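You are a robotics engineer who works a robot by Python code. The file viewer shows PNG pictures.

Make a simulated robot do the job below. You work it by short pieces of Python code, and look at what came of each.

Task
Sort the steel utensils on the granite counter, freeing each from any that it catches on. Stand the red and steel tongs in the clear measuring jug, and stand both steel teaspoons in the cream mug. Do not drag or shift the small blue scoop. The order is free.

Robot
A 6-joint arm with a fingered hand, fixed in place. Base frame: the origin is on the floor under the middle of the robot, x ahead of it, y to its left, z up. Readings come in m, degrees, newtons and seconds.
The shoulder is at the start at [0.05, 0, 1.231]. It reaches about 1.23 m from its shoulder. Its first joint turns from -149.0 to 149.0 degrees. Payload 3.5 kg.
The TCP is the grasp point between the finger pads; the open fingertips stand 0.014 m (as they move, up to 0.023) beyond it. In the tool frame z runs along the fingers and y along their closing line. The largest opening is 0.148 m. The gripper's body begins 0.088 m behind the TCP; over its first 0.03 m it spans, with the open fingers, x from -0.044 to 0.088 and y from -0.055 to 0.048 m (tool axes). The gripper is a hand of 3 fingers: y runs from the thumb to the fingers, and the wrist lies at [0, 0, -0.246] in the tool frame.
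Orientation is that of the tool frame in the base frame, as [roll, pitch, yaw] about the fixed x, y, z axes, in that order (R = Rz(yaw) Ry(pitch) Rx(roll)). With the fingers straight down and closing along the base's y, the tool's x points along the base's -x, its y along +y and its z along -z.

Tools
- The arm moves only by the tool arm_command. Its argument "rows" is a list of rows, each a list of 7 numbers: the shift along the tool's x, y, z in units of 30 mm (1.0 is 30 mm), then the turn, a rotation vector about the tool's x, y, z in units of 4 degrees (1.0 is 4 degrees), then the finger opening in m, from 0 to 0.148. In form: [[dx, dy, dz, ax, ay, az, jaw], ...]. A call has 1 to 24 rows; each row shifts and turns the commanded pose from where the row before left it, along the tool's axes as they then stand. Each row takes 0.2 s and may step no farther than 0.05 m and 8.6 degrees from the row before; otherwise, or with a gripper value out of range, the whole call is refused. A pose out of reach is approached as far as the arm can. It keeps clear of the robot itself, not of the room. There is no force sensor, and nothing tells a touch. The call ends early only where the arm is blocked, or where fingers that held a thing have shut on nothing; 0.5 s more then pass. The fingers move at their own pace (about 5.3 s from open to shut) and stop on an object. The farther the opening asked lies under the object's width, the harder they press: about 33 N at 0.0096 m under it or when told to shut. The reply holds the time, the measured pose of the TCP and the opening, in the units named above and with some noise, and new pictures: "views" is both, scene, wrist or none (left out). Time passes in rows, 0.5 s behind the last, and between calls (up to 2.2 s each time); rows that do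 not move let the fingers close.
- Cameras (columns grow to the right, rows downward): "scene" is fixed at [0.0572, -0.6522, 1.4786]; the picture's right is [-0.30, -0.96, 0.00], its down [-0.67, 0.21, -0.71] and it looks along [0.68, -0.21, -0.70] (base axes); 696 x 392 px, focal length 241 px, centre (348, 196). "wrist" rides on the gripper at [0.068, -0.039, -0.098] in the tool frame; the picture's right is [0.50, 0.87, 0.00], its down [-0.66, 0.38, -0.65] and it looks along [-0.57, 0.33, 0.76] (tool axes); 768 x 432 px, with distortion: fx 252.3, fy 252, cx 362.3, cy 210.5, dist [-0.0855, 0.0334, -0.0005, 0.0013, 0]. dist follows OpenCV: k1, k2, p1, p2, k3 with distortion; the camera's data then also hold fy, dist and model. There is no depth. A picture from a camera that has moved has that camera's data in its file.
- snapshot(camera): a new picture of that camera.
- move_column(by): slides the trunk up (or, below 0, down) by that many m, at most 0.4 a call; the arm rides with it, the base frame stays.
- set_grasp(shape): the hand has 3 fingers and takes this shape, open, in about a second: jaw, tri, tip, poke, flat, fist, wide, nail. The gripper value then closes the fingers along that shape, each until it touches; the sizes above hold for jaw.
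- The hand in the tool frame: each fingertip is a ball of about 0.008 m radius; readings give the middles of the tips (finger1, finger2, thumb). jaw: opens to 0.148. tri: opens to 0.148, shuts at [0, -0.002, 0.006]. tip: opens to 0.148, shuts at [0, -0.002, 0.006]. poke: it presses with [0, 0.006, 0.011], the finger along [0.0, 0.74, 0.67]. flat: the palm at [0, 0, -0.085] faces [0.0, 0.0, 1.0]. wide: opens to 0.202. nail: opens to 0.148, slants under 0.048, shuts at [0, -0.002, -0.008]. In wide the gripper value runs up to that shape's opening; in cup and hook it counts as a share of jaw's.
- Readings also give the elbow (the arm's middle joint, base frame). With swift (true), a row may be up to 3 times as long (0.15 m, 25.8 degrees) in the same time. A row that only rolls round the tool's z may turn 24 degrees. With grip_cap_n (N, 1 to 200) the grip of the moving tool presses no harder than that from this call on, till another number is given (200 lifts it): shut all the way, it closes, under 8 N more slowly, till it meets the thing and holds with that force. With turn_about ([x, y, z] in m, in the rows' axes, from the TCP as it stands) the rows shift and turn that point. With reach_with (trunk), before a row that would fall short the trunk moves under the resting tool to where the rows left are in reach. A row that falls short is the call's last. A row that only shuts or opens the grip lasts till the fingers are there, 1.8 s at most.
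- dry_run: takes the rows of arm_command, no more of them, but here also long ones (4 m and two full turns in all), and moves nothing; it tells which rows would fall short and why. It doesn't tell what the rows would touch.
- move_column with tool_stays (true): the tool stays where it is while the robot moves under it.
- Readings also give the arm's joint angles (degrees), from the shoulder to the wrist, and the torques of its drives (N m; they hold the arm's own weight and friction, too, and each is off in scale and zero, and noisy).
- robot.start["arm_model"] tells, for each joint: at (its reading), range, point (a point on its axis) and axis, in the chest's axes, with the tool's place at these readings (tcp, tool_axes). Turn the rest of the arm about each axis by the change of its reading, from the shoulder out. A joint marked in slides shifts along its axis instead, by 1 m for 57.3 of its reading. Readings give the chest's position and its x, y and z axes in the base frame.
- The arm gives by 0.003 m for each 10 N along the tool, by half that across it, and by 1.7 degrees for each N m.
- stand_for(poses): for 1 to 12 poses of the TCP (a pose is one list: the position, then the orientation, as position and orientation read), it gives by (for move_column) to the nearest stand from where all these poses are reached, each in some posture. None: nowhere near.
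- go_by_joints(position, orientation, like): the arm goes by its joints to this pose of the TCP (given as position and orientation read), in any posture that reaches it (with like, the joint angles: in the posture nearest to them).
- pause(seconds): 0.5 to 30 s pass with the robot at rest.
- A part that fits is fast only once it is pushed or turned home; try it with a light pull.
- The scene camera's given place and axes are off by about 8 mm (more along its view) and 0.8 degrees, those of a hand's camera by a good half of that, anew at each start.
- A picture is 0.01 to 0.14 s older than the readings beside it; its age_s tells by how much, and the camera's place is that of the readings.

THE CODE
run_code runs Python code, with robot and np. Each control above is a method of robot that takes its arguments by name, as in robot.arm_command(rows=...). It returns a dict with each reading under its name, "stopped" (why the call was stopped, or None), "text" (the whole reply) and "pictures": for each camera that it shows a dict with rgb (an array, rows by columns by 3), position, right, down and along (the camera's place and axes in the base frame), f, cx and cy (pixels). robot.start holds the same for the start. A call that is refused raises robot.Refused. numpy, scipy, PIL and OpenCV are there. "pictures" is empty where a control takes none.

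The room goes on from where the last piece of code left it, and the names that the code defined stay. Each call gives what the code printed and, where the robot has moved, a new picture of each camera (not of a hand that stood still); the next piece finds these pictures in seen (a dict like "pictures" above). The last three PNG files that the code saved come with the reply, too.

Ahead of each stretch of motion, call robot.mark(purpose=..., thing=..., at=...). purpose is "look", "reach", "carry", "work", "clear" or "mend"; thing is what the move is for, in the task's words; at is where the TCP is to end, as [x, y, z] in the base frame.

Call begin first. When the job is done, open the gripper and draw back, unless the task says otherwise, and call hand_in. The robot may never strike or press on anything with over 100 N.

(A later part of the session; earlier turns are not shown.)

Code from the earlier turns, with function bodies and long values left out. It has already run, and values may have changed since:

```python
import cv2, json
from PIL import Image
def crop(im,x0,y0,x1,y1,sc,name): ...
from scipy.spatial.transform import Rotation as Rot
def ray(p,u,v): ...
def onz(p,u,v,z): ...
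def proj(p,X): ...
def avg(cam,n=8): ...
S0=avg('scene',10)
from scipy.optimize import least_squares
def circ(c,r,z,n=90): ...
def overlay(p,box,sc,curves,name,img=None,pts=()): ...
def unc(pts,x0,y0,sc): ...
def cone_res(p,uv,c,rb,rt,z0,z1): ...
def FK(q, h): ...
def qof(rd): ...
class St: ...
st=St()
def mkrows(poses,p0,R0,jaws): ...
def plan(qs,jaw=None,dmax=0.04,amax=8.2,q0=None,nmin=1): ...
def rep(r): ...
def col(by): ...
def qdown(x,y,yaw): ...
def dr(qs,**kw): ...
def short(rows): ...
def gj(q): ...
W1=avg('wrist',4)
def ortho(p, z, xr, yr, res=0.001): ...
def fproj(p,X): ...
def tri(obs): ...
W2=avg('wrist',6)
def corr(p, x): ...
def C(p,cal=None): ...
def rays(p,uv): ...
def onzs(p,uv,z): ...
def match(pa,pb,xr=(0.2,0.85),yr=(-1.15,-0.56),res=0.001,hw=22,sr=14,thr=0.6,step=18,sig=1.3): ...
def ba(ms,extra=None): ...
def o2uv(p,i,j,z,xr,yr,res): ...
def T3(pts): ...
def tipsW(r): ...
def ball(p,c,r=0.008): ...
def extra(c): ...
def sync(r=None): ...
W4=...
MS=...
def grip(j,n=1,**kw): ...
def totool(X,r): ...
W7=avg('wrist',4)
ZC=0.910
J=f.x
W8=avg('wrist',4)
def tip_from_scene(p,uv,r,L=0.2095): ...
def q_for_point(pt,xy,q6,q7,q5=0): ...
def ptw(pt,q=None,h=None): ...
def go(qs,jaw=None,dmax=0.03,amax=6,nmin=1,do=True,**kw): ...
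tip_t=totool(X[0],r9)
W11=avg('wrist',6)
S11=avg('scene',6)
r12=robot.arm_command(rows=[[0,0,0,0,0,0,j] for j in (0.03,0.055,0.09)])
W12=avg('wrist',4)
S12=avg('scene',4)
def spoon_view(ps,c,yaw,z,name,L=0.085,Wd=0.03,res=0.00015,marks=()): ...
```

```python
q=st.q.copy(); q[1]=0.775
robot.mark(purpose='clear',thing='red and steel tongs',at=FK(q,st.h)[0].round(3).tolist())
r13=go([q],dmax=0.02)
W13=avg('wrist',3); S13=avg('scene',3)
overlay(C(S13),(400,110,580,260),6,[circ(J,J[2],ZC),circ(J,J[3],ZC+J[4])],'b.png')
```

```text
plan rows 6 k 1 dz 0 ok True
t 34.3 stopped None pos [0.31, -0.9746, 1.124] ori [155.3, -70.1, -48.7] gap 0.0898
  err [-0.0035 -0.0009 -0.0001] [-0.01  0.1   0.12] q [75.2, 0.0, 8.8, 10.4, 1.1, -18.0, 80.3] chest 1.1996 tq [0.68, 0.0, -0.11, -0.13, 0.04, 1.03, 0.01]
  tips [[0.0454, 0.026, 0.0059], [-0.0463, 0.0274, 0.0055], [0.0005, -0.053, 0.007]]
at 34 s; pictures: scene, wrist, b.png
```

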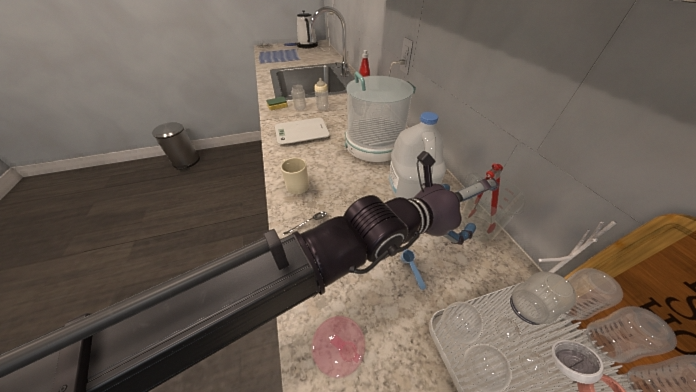

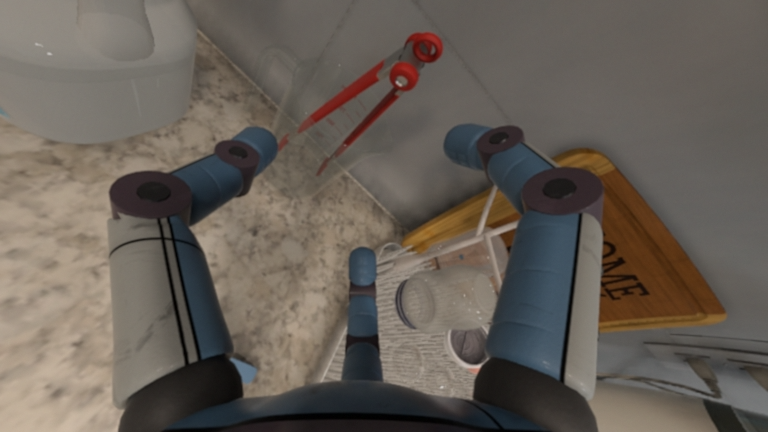

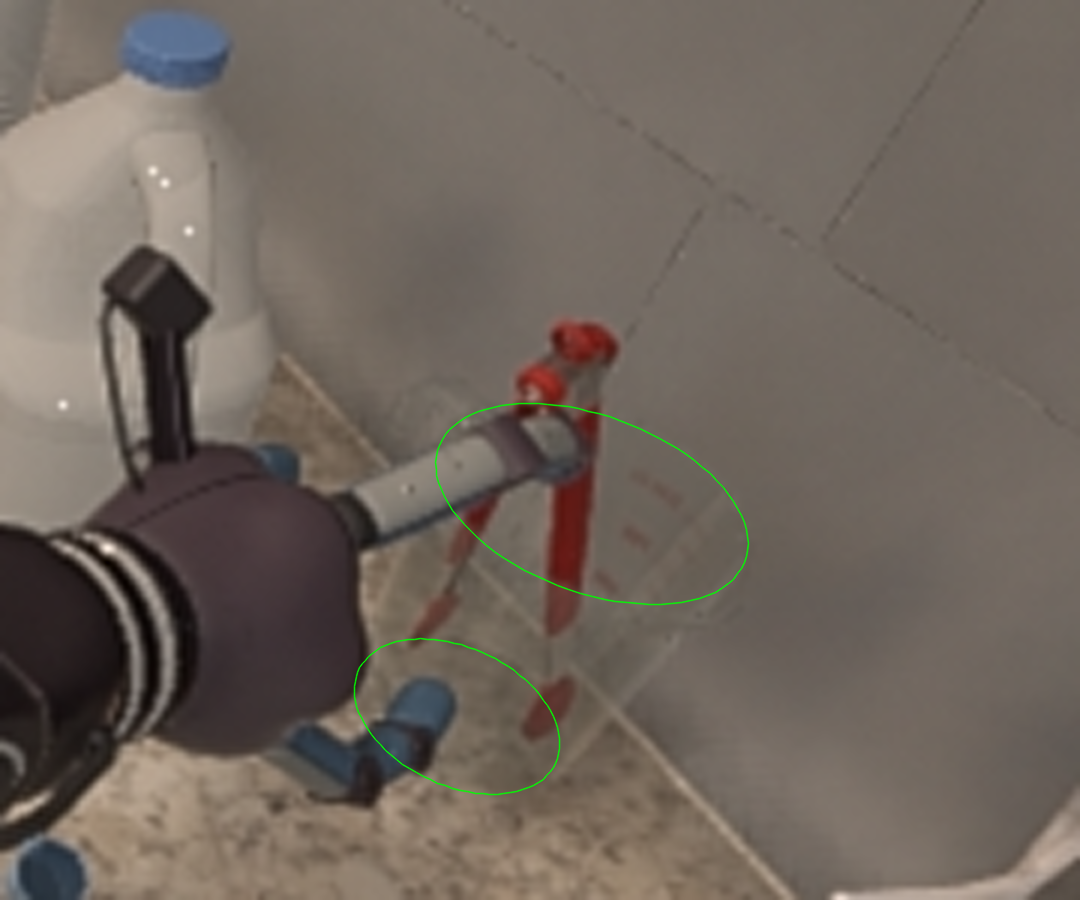

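```python
def sync(r=None):
    r=st.last if r is None else r
    Rm=Rot.from_euler('xyz',r['orientation'],degrees=True); pm=np.array(r['position']); qj=qof(r)
    def res(q):
        p,R=FK(q,st.h); return np.r_[(p-pm)[:2]/0.0006,(Rm*R.inv()).as_rotvec(degrees=True)/0.1,(q[0]-qj[0])/0.04,(q[1]-qj[1])/0.001]
    st.q=least_squares(res,qj,x_scale=[1,0.02,1,1,1]).x; print('sync',st.q.round(3))
sync()
def uv_(yaw): u=np.array([np.cos(np.radians(yaw)),np.sin(np.radians(yaw))]); return u,np.array([u[1],-u[0]])
u,v=uv_(-56); g2=np.array([0.342,-0.698])-0.003*u+0.006*v
qg=qdown(*g2,-56); print(g2,qg)
robot.mark(purpose='reach',thing='steel teaspoon',at=[*g2.round(3).tolist(),0.926])
qq=go([qg],0.04,dmax=0.03,amax=6,do=False)
for q in qq: print(q.round(2),FK(q,st.h)[0].round(3),ptw([-0.055,0.03,0.005],q).round(3))
r14=go([qg],0.04,dmax=0.03,amax=6)
W14=avg('wrist',6); S14=avg('scene',6)
T=tipsW(r14); T[:,2]=ZC+0.01
overlay(C(W14),(170,40,560,330),3,[ball(C(W14),c) for c in T],'a.png')
bk2=spoon_view([S0,S14,W14],(0.342,-0.698),-55.8,ZC+0.010,'b.png',Wd=0.021)
```

```text
sync [ 75.183   0.775   1.39  -18.02   79.947]
[ 0.3353482  -0.69886804] [ 67.78978003   0.75487756   0.         -90.          78.21021997]
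plan rows 13 k 1 dz 0 ok True
[ 74.61   0.77   1.28 -23.56  79.81] [ 0.317 -0.962  1.102] [ 0.276 -0.958  1.054]
[ 74.05   0.77   1.18 -29.09  79.68] [ 0.324 -0.948  1.081] [ 0.281 -0.94   1.035]
[ 73.48   0.77   1.07 -34.63  79.55] [ 0.329 -0.932  1.06 ] [ 0.285 -0.92   1.017]
[ 72.91   0.77   0.96 -40.16  79.41] [ 0.334 -0.914  1.042] [ 0.288 -0.899  1.001]
[ 72.34   0.77   0.86 -45.7   79.28] [ 0.337 -0.894  1.024] [ 0.291 -0.876  0.986]
[ 71.77   0.77   0.75 -51.23  79.15] [ 0.34  -0.873  1.008] [ 0.292 -0.852  0.974]
[ 71.2    0.76   0.64 -56.77  79.01] [ 0.342 -0.85   0.994] [ 0.292 -0.827  0.963]
[ 70.63   0.76   0.53 -62.3   78.88] [ 0.343 -0.827  0.982] [ 0.292 -0.802  0.955]
[ 70.07   0.76   0.43 -67.84  78.74] [ 0.343 -0.802  0.972] [ 0.291 -0.776  0.949]
[ 69.5    0.76   0.32 -73.38  78.61] [ 0.342 -0.777  0.965] [ 0.289 -0.749  0.946]
[ 68.93   0.76   0.21 -78.92  78.48] [ 0.34  -0.751  0.959] [ 0.286 -0.723  0.945]
[ 68.36   0.76   0.11 -84.46  78.34] [ 0.338 -0.725  0.955] [ 0.283 -0.696  0.946]
[ 67.79   0.75   0.   -90.    78.21] [ 0.335 -0.699  0.954] [ 0.28  -0.67   0.949]
plan rows 13 k 1 dz 0 ok True
t 37.4 stopped None pos [0.3383, -0.6968, 0.9538] ori [-179.9, -0.1, -56.1] gap 0.0403
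  err [ 0.003   0.0021 -0.0005] [-0.03 -0.14 -0.1 ] q [67.7, 0.0, 8.3, 9.7, 0.3, -89.9, 78.5] chest 1.1995 tq [-0.13, 0.01, 0.38, 0.33, 0.09, -0.06, -0.06]
  tips [[0.0234, 0.0141, 0.0053], [-0.0237, 0.0135, 0.0057], [0.0006, -0.0272, 0.0062]]
at 37 s; pictures: scene, wrist, a.png, b.png
```

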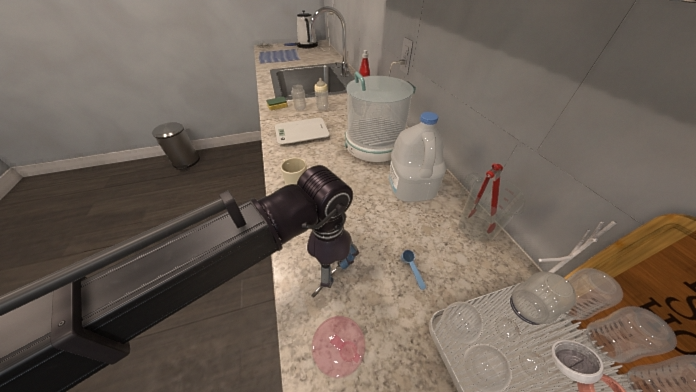

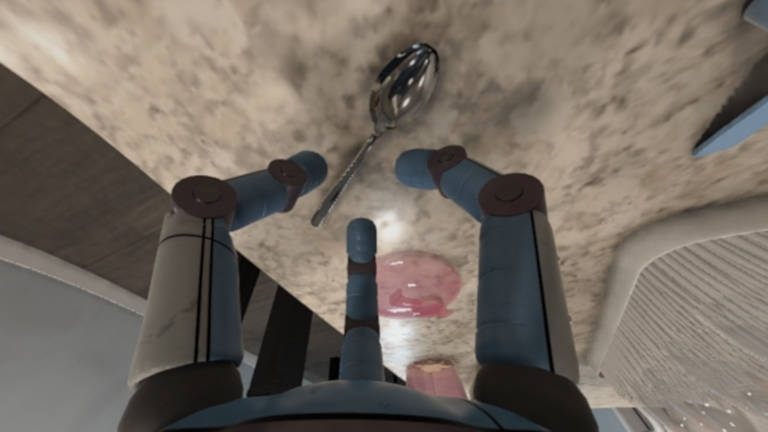

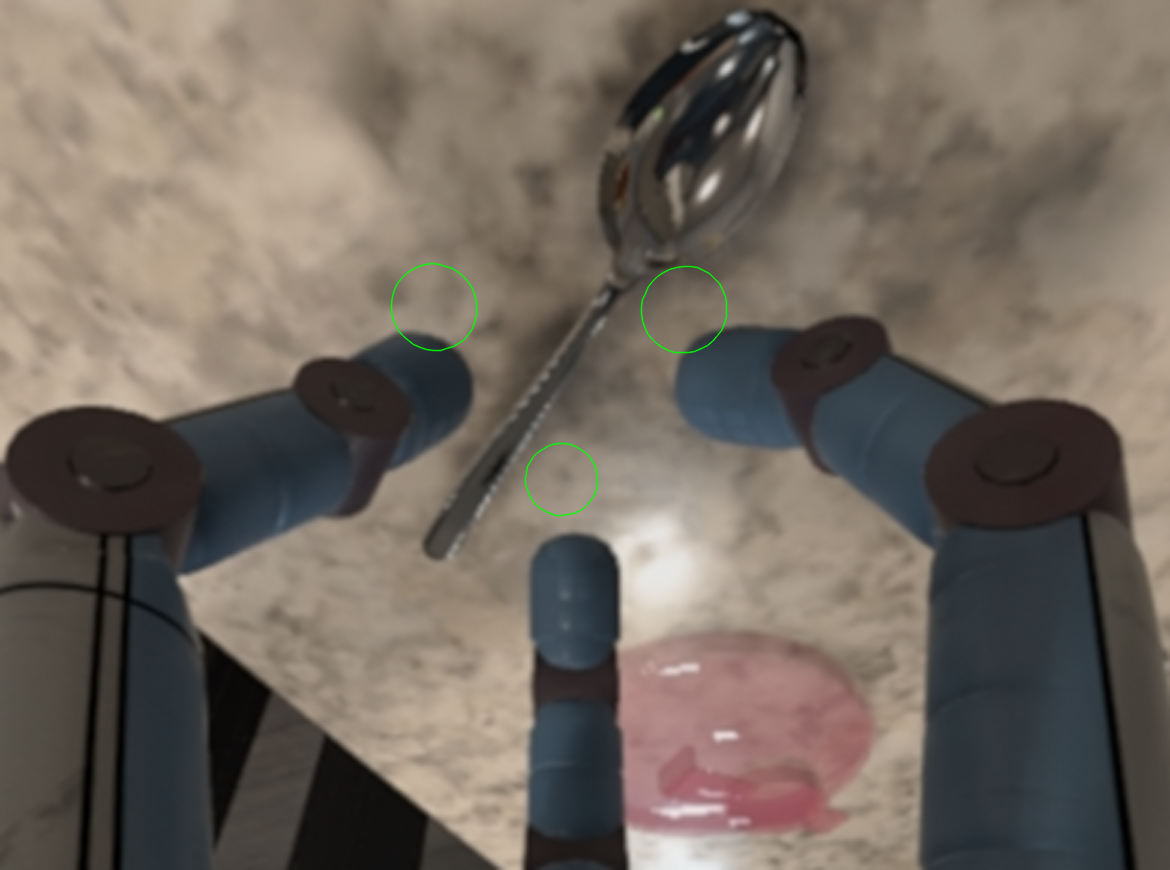

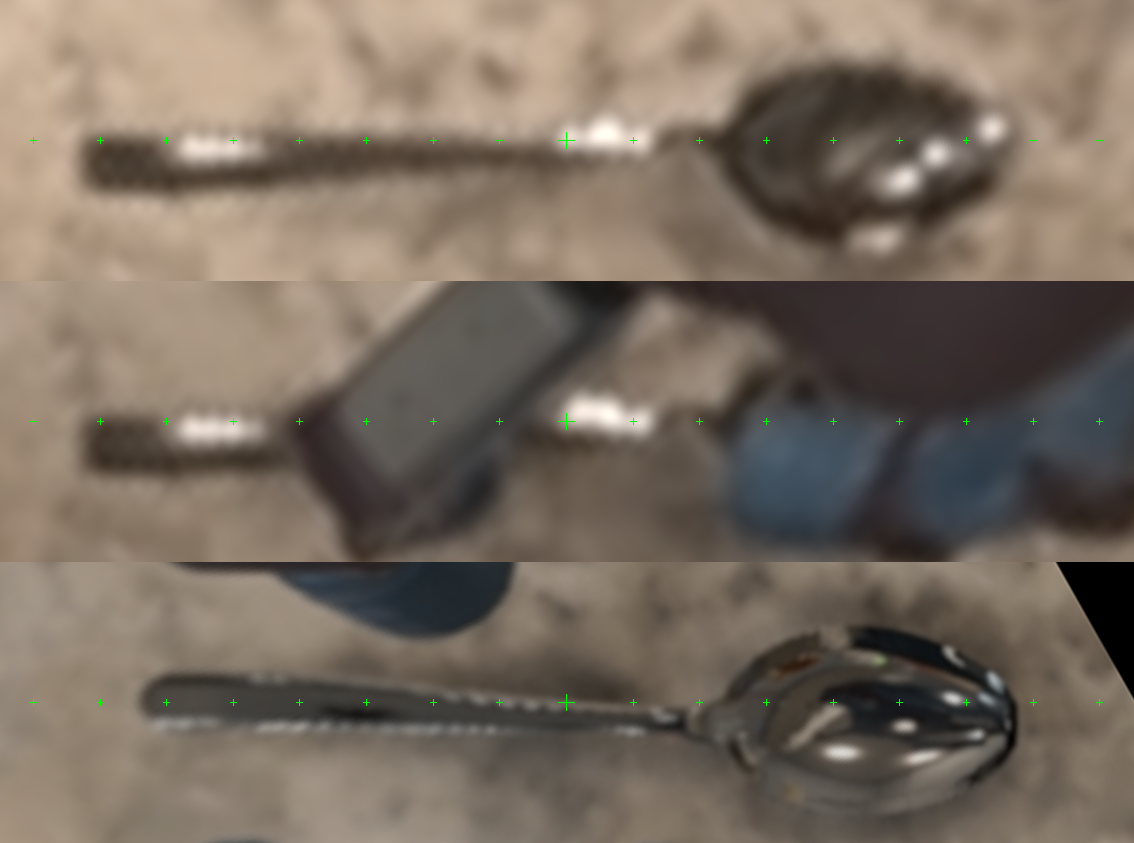

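```python
MS2=MS+[match(S0,W14),match(W1,W14),match(W2,W14),match(W4,W14),match(W8,W14)]
c3=ba(MS2,extra)
p=FK(st.q,st.h)[0][:2]+0.004*v-0.001*u
robot.mark(purpose='reach',thing='steel teaspoon',at=[0.334,-0.698,0.926])
r=go([qdown(*p,-56)],0.04)
r15=col(-0.0285)
W15=avg('wrist',6); S15=avg('scene',4)
overlay(C(W15),(220,50,520,290),4,[],'a.png')
```

```text
n [129, 57, 33, 43, 15, 48, 20, 9, 7, 0, 7] med res mm 0.24
[ 0.0071  0.0029  0.012  -0.0127 -0.0161 -0.0091  0.0015  0.0006  0.0005
  0.0029 -0.0056  0.0004  0.91  ]
[0.0009 0.001  0.001  0.0009 0.0012 0.001  0.0002 0.0008 0.0009 0.0004
 0.0008 0.0008 0.0012]
plan rows 1 k 1 dz 0 ok True
t 38.0 stopped None pos [0.3338, -0.699, 0.9543] ori [-179.7, -0.1, -56.2] gap 0.0403
  err [ 0.0023  0.0013 -0.    ] [ 0.08 -0.3  -0.2 ] q [68.0, 0.0, 8.2, 9.7, 0.3, -90.0, 78.2] chest 1.1995 tq [0.49, 0.0, -0.3, -0.33, 0.05, 0.06, -0.08]
  tips [[0.0234, 0.0141, 0.0053], [-0.0237, 0.0135, 0.0057], [0.0006, -0.0272, 0.0062]]
t 39.0 stopped None pos [0.3334, -0.6994, 0.9258] ori [-179.7, -0.1, -56.1] gap 0.0403
  err [ 0.0019  0.0009 -0.    ] [ 0.08 -0.3  -0.1 ] q [68.0, 0.0, 8.3, 9.7, 0.3, -90.0, 78.1] chest 1.1724 tq [0.56, 0.03, -0.46, -0.37, 0.07, 0.0, -0.02]
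  tips [[0.0234, 0.0141, 0.0053], [-0.0237, 0.0135, 0.0057], [0.0006, -0.0272, 0.0062]]
at 39 s; pictures: scene, wrist, a.png
```

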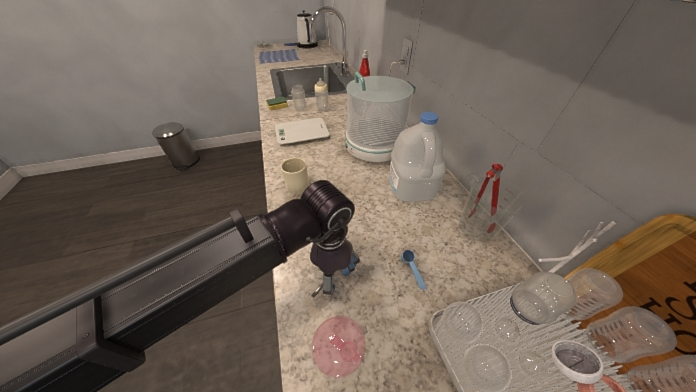

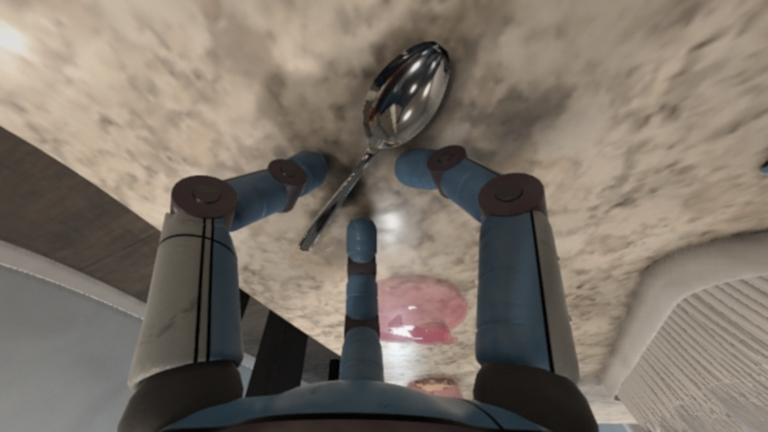

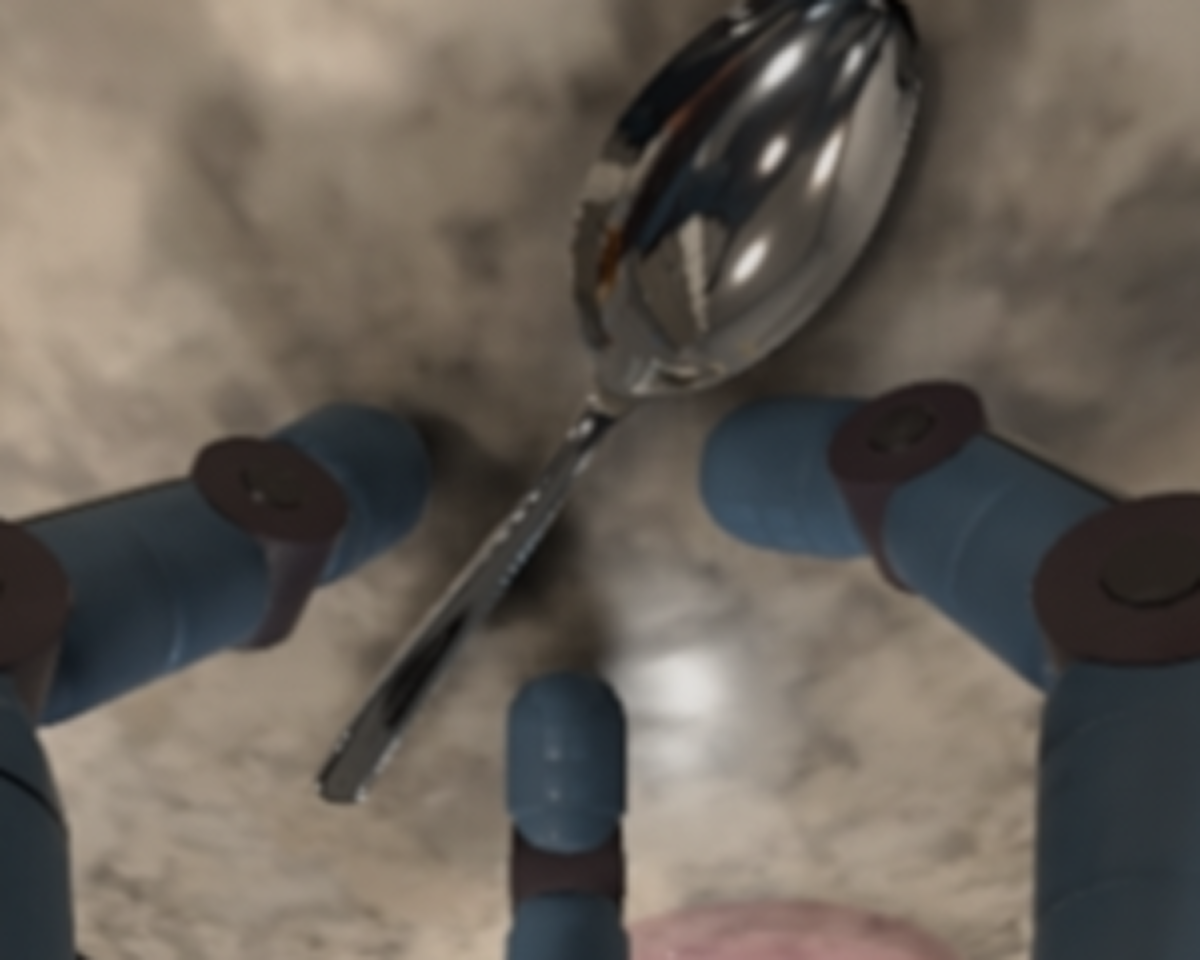

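```python
X=tri([(C(W15),(372,151)),(C(W14),(376.5,134)),bk2(0,690,143)]); print(X,totool(X[0],r15))
r16=grip(0.0,2,grip_cap_n=8)
W16=avg('wrist',4); S16=avg('scene',4)
overlay(C(W16),(220,30,520,290),4,[],'a.png')
```

```text
(array([ 0.3508, -0.7147,  0.9216]), [0.0001, 0.0013, 0.0013]) [ 0.0224 -0.0059  0.0043]
t 41.4 stopped None pos [0.3334, -0.6991, 0.9261] ori [-179.6, 0.0, -56.2] gap 0.0084
  err [0.0019 0.0012 0.0003] [ 0.22 -0.33 -0.2 ] q [68.0, 0.0, 8.3, 9.7, 0.3, -90.0, 78.1] chest 1.1725 tq [0.27, 0.02, 0.74, 0.3, -0.01, 0.08, 0.0]
  tips [[0.0063, 0.0059, 0.0039], [-0.0047, 0.0051, 0.0036], [0.0004, -0.0114, 0.0053]]
at 41 s; pictures: scene, wrist, a.png
```

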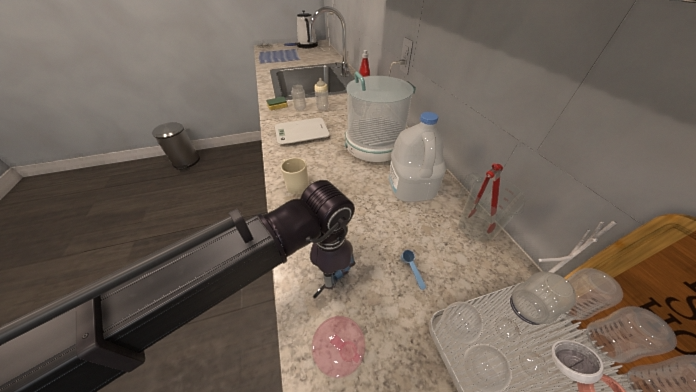

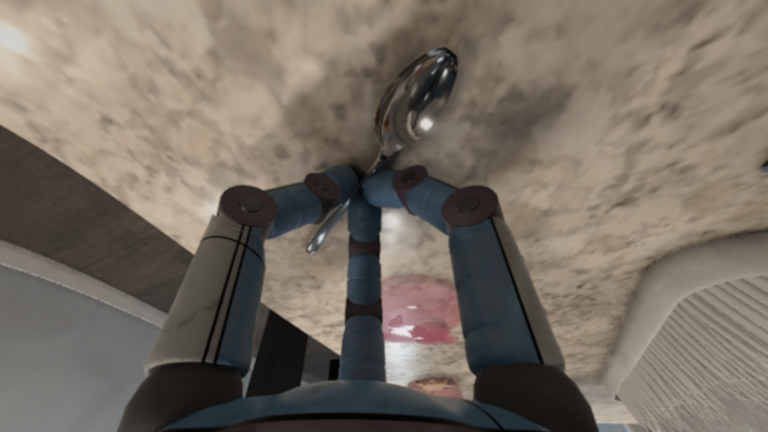

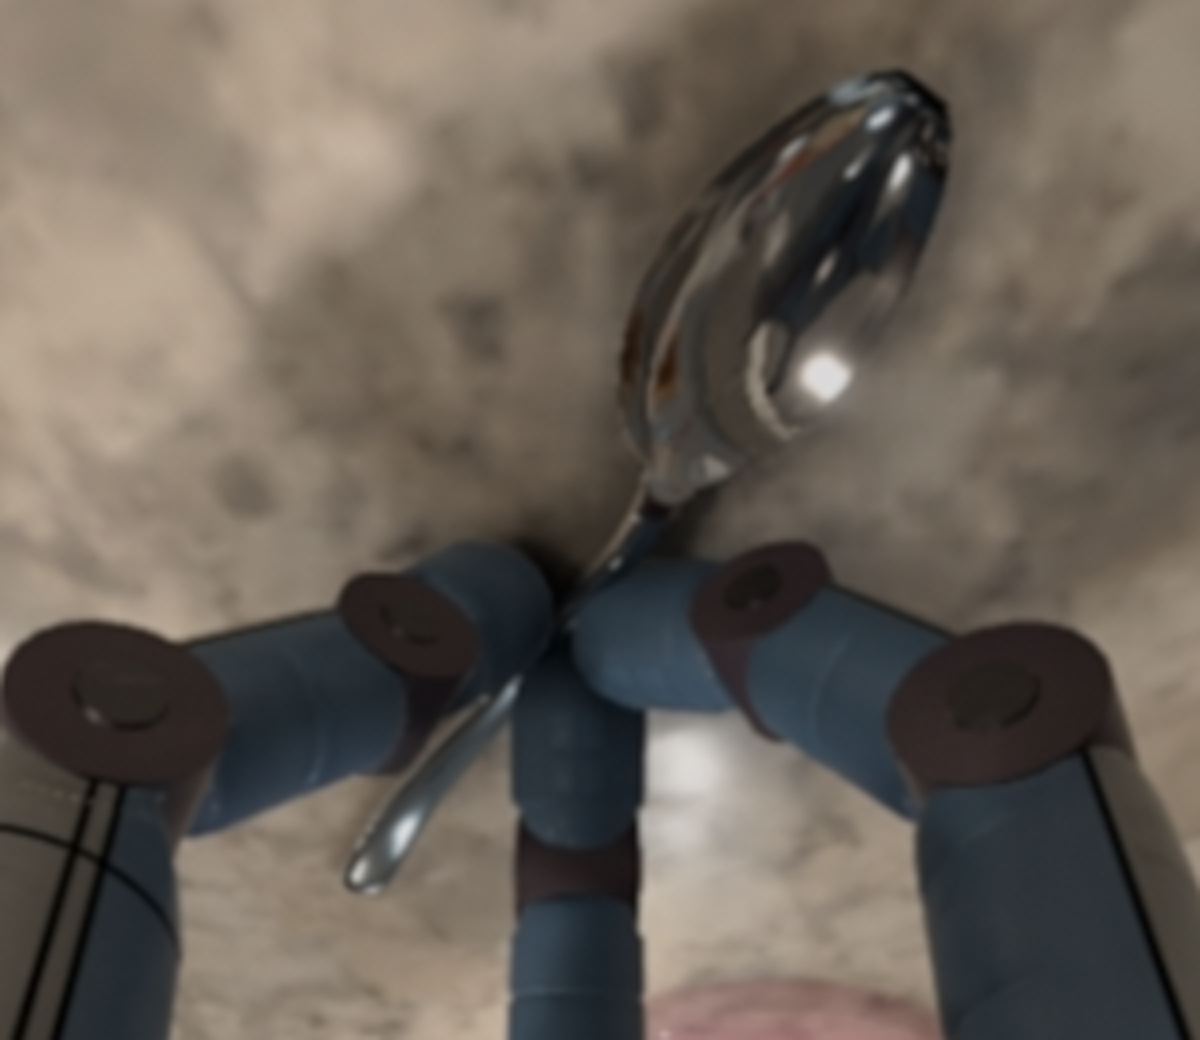

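```python
robot.mark(purpose='carry',thing='steel teaspoon',at=[0.68,-0.66,1.035])
r17=col(0.03)
W17=avg('wrist',4); S17=avg('scene',4)
overlay(C(W17),(220,30,520,290),4,[],'a.png'); crop(S17['rgb'],290,220,390,310,10,'b.png')
```

```text
t 42.9 stopped the held thing left the tool; the commanded pose is now the measured one pos [0.3321, -0.6989, 0.9564] ori [-179.8, -0.2, -56.1] gap 0.0
  err [0.0006 0.0014 0.0006] [-0.05 -0.28 -0.1 ] q [68.0, 0.0, 8.3, 9.7, 0.3, -90.0, 78.1] chest 1.2016 tq [0.04, -0.01, 0.38, 0.38, 0.0, 0.01, -0.01]
  tips [[0.0073, 0.0042, 0.0074], [-0.0062, 0.0041, 0.0067], [0.0001, -0.0074, 0.0068]]
t: 42.9
position: [0.3321, -0.6989, 0.9564]
orientation: [-179.8, -0.2, -56.1]
finger_gap: 0.0
shape: jaw
fingertips: [[0.0073, 0.0042, 0.0074], [-0.0062, 0.0041, 0.0067], [0.0001, -0.0074, 0.0068]]
joint angles: [68.0, 0.0, 8.3, 9.7, 0.3, -90.0, 78.1]
joint torques: [0.04, -0.01, 0.38, 0.38, 0.0, 0.01, -0.01]
elbow: [0.296, -0.6068, 1.2029]
trunk travel left (down, up): [-0.717, 0.253]
chest position: [0.0005, 0.0, 1.2016]
chest axes: [[1.0, 0.0, 0.0001], [0.0, 1.0, 0.0001], [-0.0001, -0.0001, 1.0]]
stopped: the held thing left the tool; the commanded pose is now the measured one
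at 43 s; pictures: scene, wrist, a.png, b.png
```

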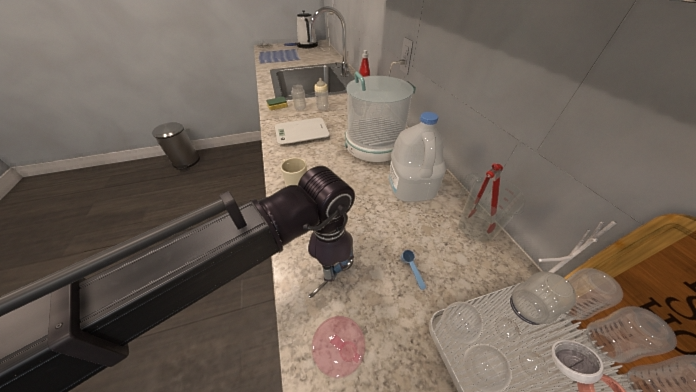

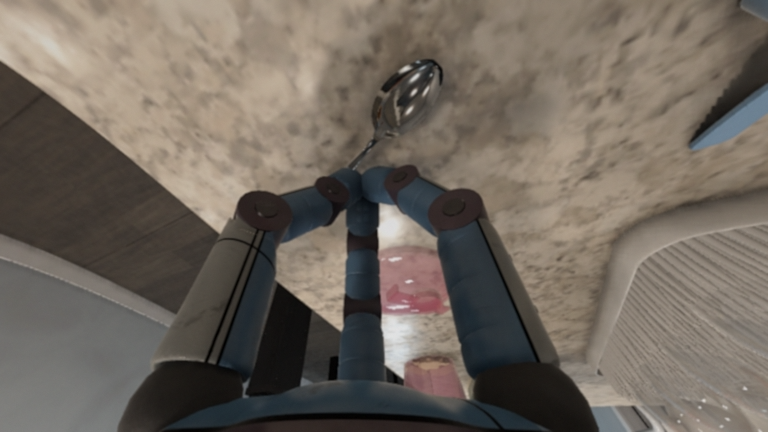

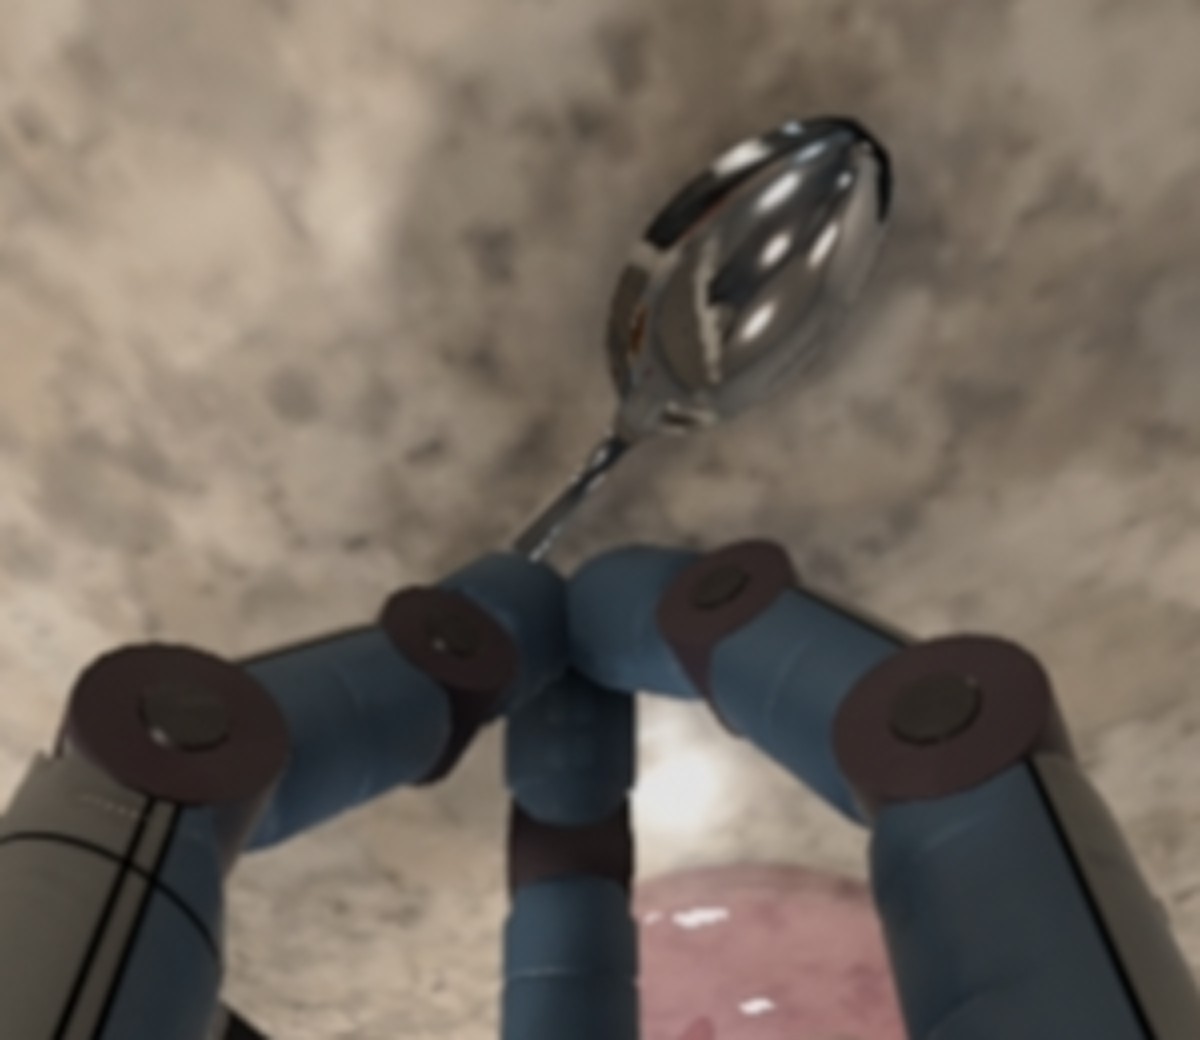

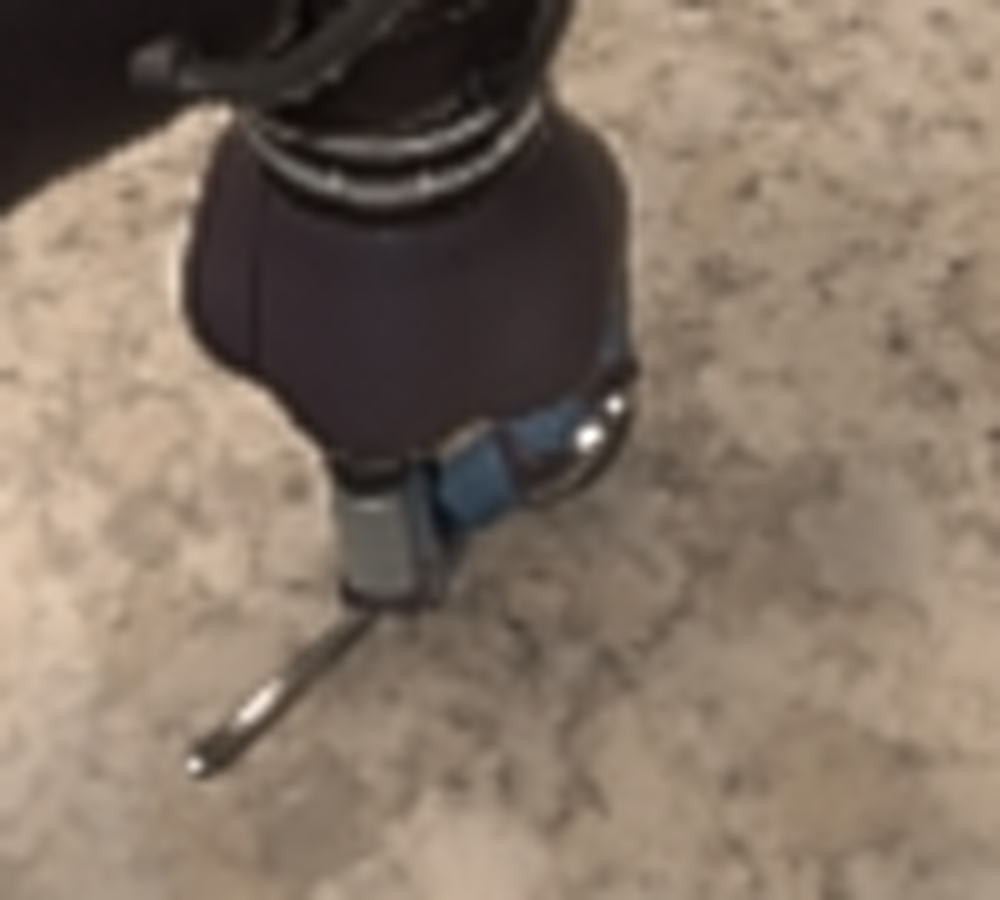

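```python
robot.mark(purpose='mend',thing='steel teaspoon',at=[0.335,-0.697,0.915])
r18=robot.set_grasp(shape='nail'); print(r18['text']); st.last=r18
W18=avg('wrist',6); S18=avg('scene',6)
bk2=spoon_view([S18,W18,W17],(0.342,-0.698),-62,ZC+0.010,'b.png',Wd=0.021)
```

```text
t: 43.9
position: [0.3322, -0.6989, 0.9564]
orientation: [-179.8, -0.2, -56.1]
finger_gap: 0.1391
shape: nail
fingertips: [[0.069, 0.0395, 0.0066], [-0.0679, 0.0399, 0.0075], [-0.0005, -0.0781, 0.008]]
joint angles: [68.0, 0.0, 8.3, 9.7, 0.3, -90.0, 78.1]
joint torques: [0.09, 0.0, 0.22, -0.01, 0.01, 0.01, 0.0]
elbow: [0.296, -0.6068, 1.2029]
trunk travel left (down, up): [-0.717, 0.253]
chest position: [0.0005, 0.0, 1.2016]
chest axes: [[1.0, 0.0, 0.0001], [0.0, 1.0, 0.0001], [-0.0001, -0.0001, 1.0]]
at 44 s; pictures: scene, wrist, b.png
```

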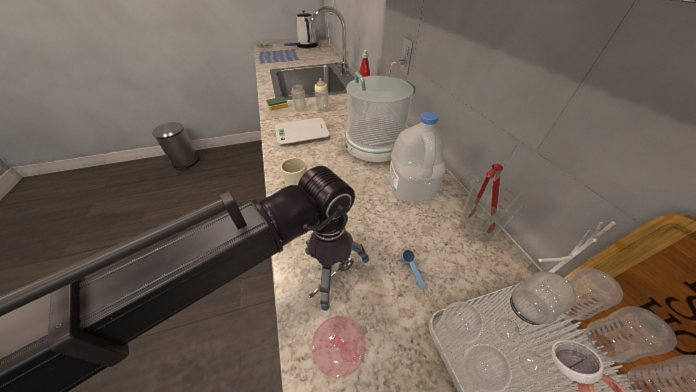

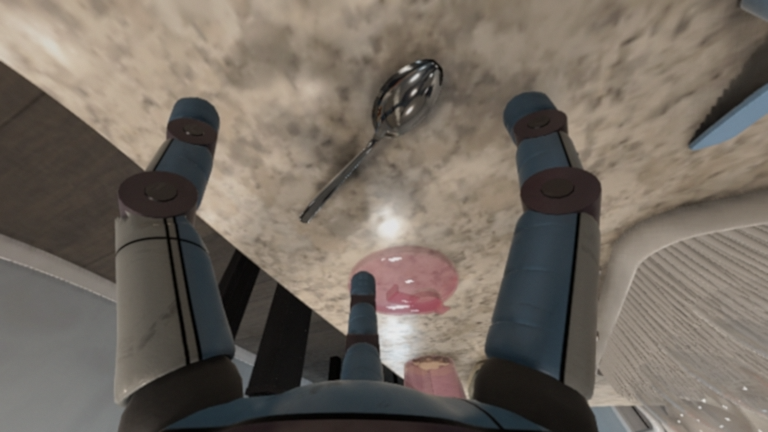

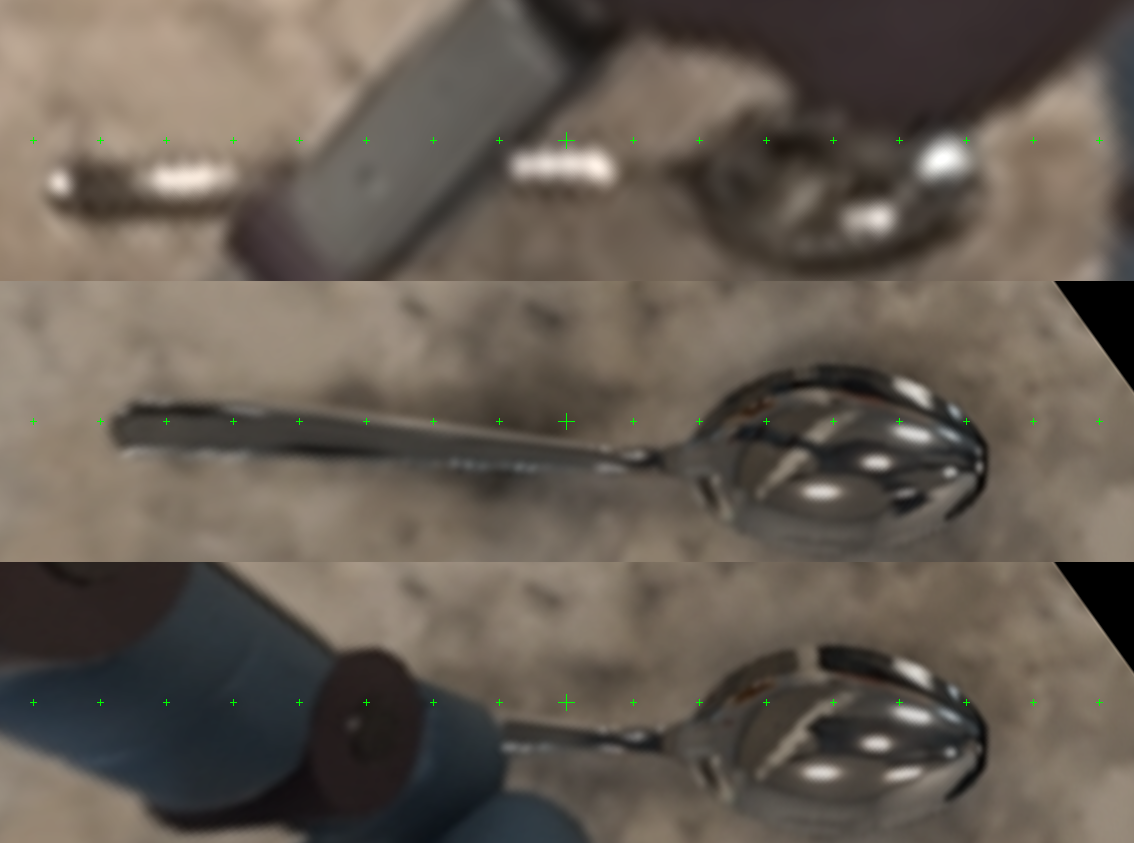

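```python
st.h=1.2017; sync(r18)
u,v=uv_(-62); sp=np.array([0.342,-0.698])-0.010*u+0.005*v; g2=sp+0.0045*v
robot.mark(purpose='mend',thing='steel teaspoon',at=[*g2.round(3).tolist(),0.915])
r=go([qdown(*g2,-62.5)],0.028,nmin=3,grip_cap_n=30)
if r['finger_gap']>0.032: r=grip(0.028,2 if r['finger_gap']>0.07 else 1)
r19=r
W19=avg('wrist',6); S19=avg('scene',4)
T=tipsW(r19); print(T.round(4)); T2=T.copy(); T2[:,2]=ZC+0.009
overlay(C(W19),(200,30,540,300),4,[ball(C(W19),c) for c in T2],'a.png'); crop(S19['rgb'],290,220,390,310,10,'b.png')
```

```text
sync [ 68.03    0.753   0.175 -89.879  78.069]
plan rows 3 k 1 dz 0 ok True
t 45.3 stopped None pos [0.3296, -0.6918, 0.9557] ori [-179.8, -0.1, -62.4] gap 0.0879
  err [ 0.0007  0.0018 -0.0003] [ 0.   -0.22  0.1 ] q [68.2, 0.0, 8.1, 9.5, 0.3, -89.9, 84.2] chest 1.2016 tq [0.56, 0.01, -0.25, -0.36, 0.03, 0.01, 0.05]
  tips [[0.0403, 0.0226, 0.0058], [-0.0391, 0.0232, 0.0049], [0.0, -0.0545, 0.0059]]
t 46.4 stopped None pos [0.3296, -0.6918, 0.9557] ori [-179.8, -0.1, -62.4] gap 0.0306
  err [ 0.0007  0.0018 -0.0003] [ 0.   -0.22  0.1 ] q [68.2, 0.0, 8.1, 9.5, 0.3, -90.0, 84.2] chest 1.2016 tq [0.0, 0.02, 0.29, -0.01, 0.01, 0.03, -0.01]
  tips [[0.0201, 0.0107, -0.009], [-0.0193, 0.0105, -0.0086], [-0.0009, -0.024, -0.0087]]
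[[ 0.3294 -0.7146  0.9647]
 [ 0.3113 -0.6796  0.9642]
 [ 0.3504 -0.6799  0.9645]]
at 46 s; pictures: scene, wrist, a.png, b.png
```

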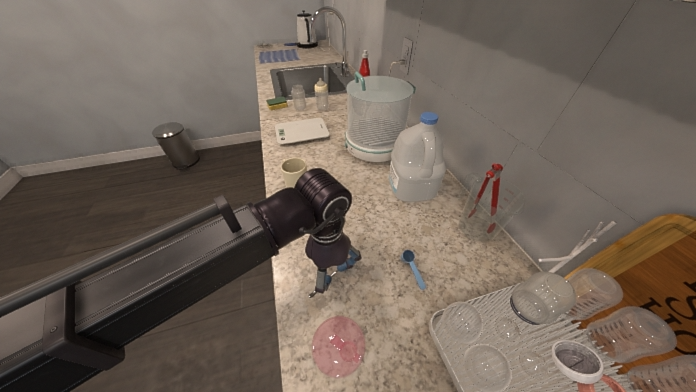

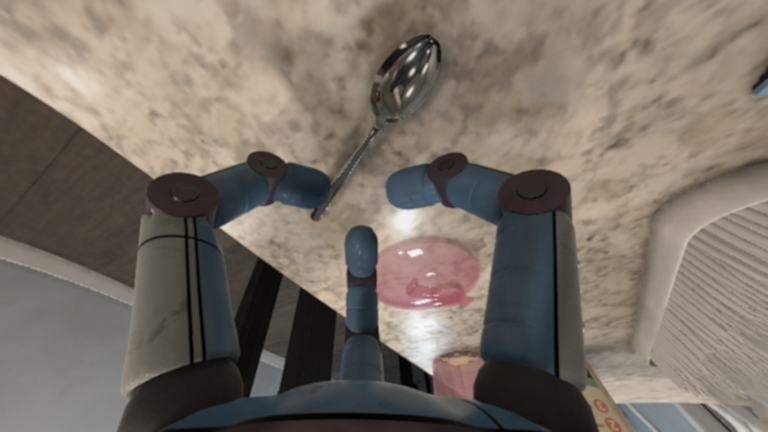

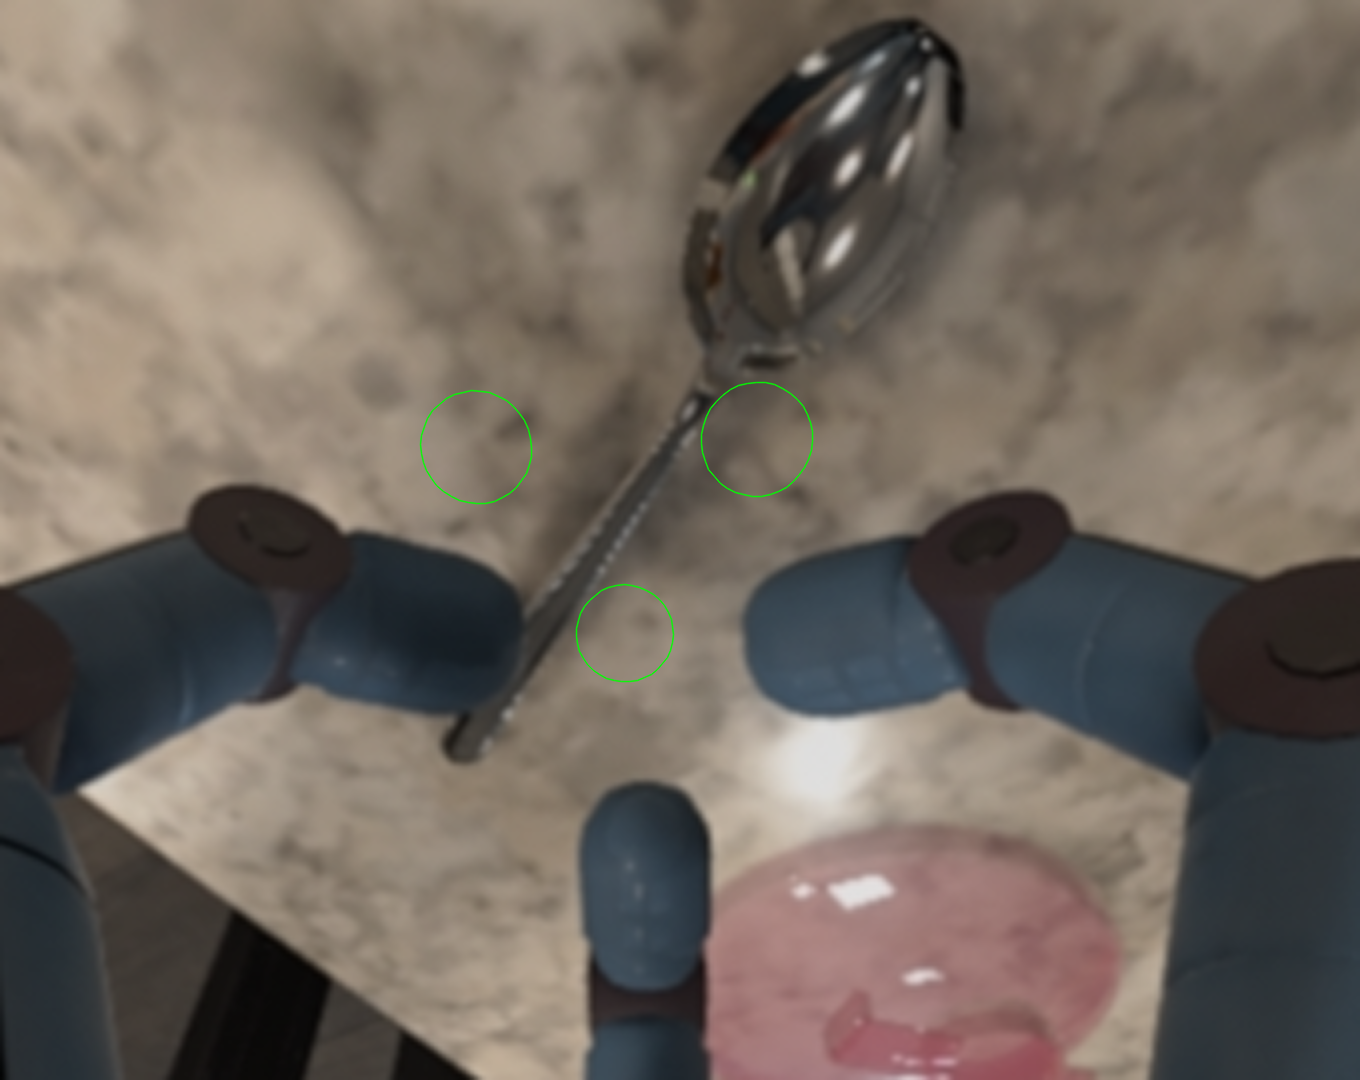

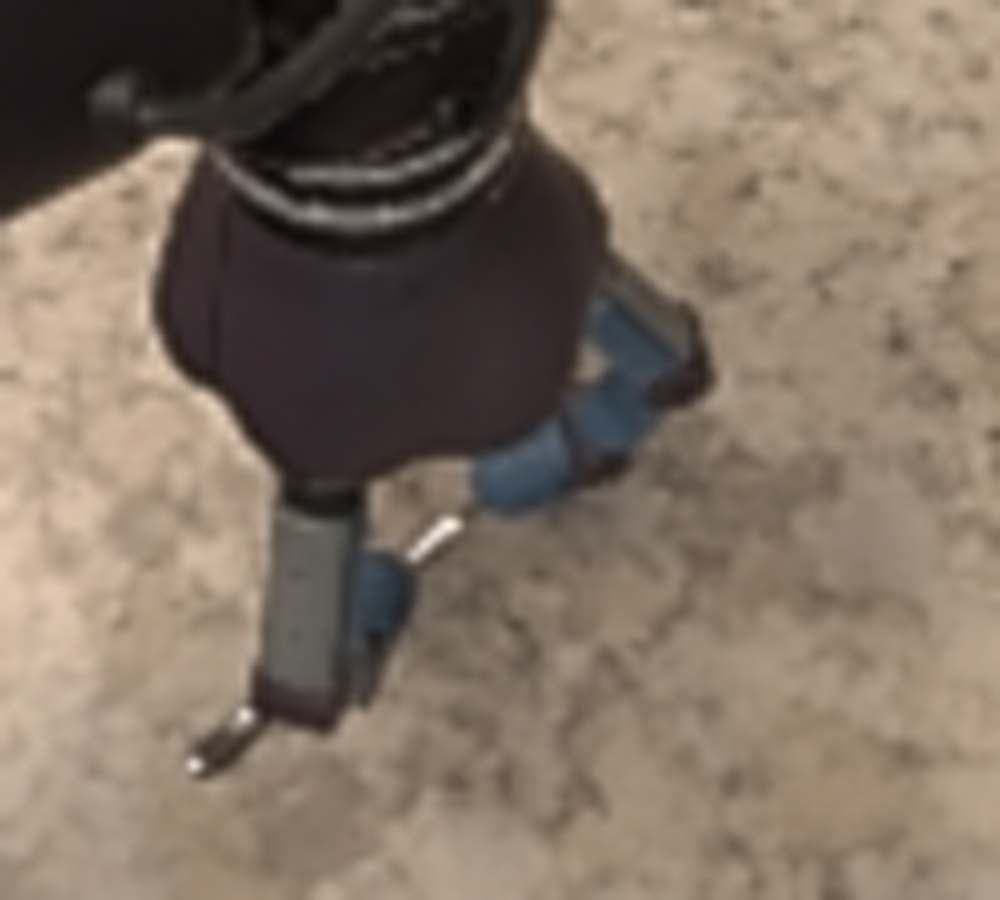

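```python
robot.mark(purpose='mend',thing='steel teaspoon',at=[0.330,-0.692,0.910])
r20=col(-0.046)
W20=avg('wrist',8); S20=avg('scene',4)
print(W19['position']-W20['position'])
overlay(C(W20),(200,30,540,300),4,[],'a.png')
```

```text
t 47.5 stopped None pos [0.3287, -0.6929, 0.9109] ori [-179.9, -0.1, -62.4] gap 0.0288
  err [-0.0002  0.0007  0.0009] [-0.04 -0.13  0.1 ] q [68.2, 0.0, 8.1, 9.5, 0.2, -90.0, 84.2] chest 1.1569 tq [0.17, 0.0, 0.27, 0.27, 0.02, 0.02, 0.0]
  tips [[0.0201, 0.0107, -0.009], [-0.0193, 0.0105, -0.0086], [-0.0001, -0.0216, -0.008]]
[-0.0024  0.0001  0.0473]
at 47 s; pictures: scene, wrist, a.png
```

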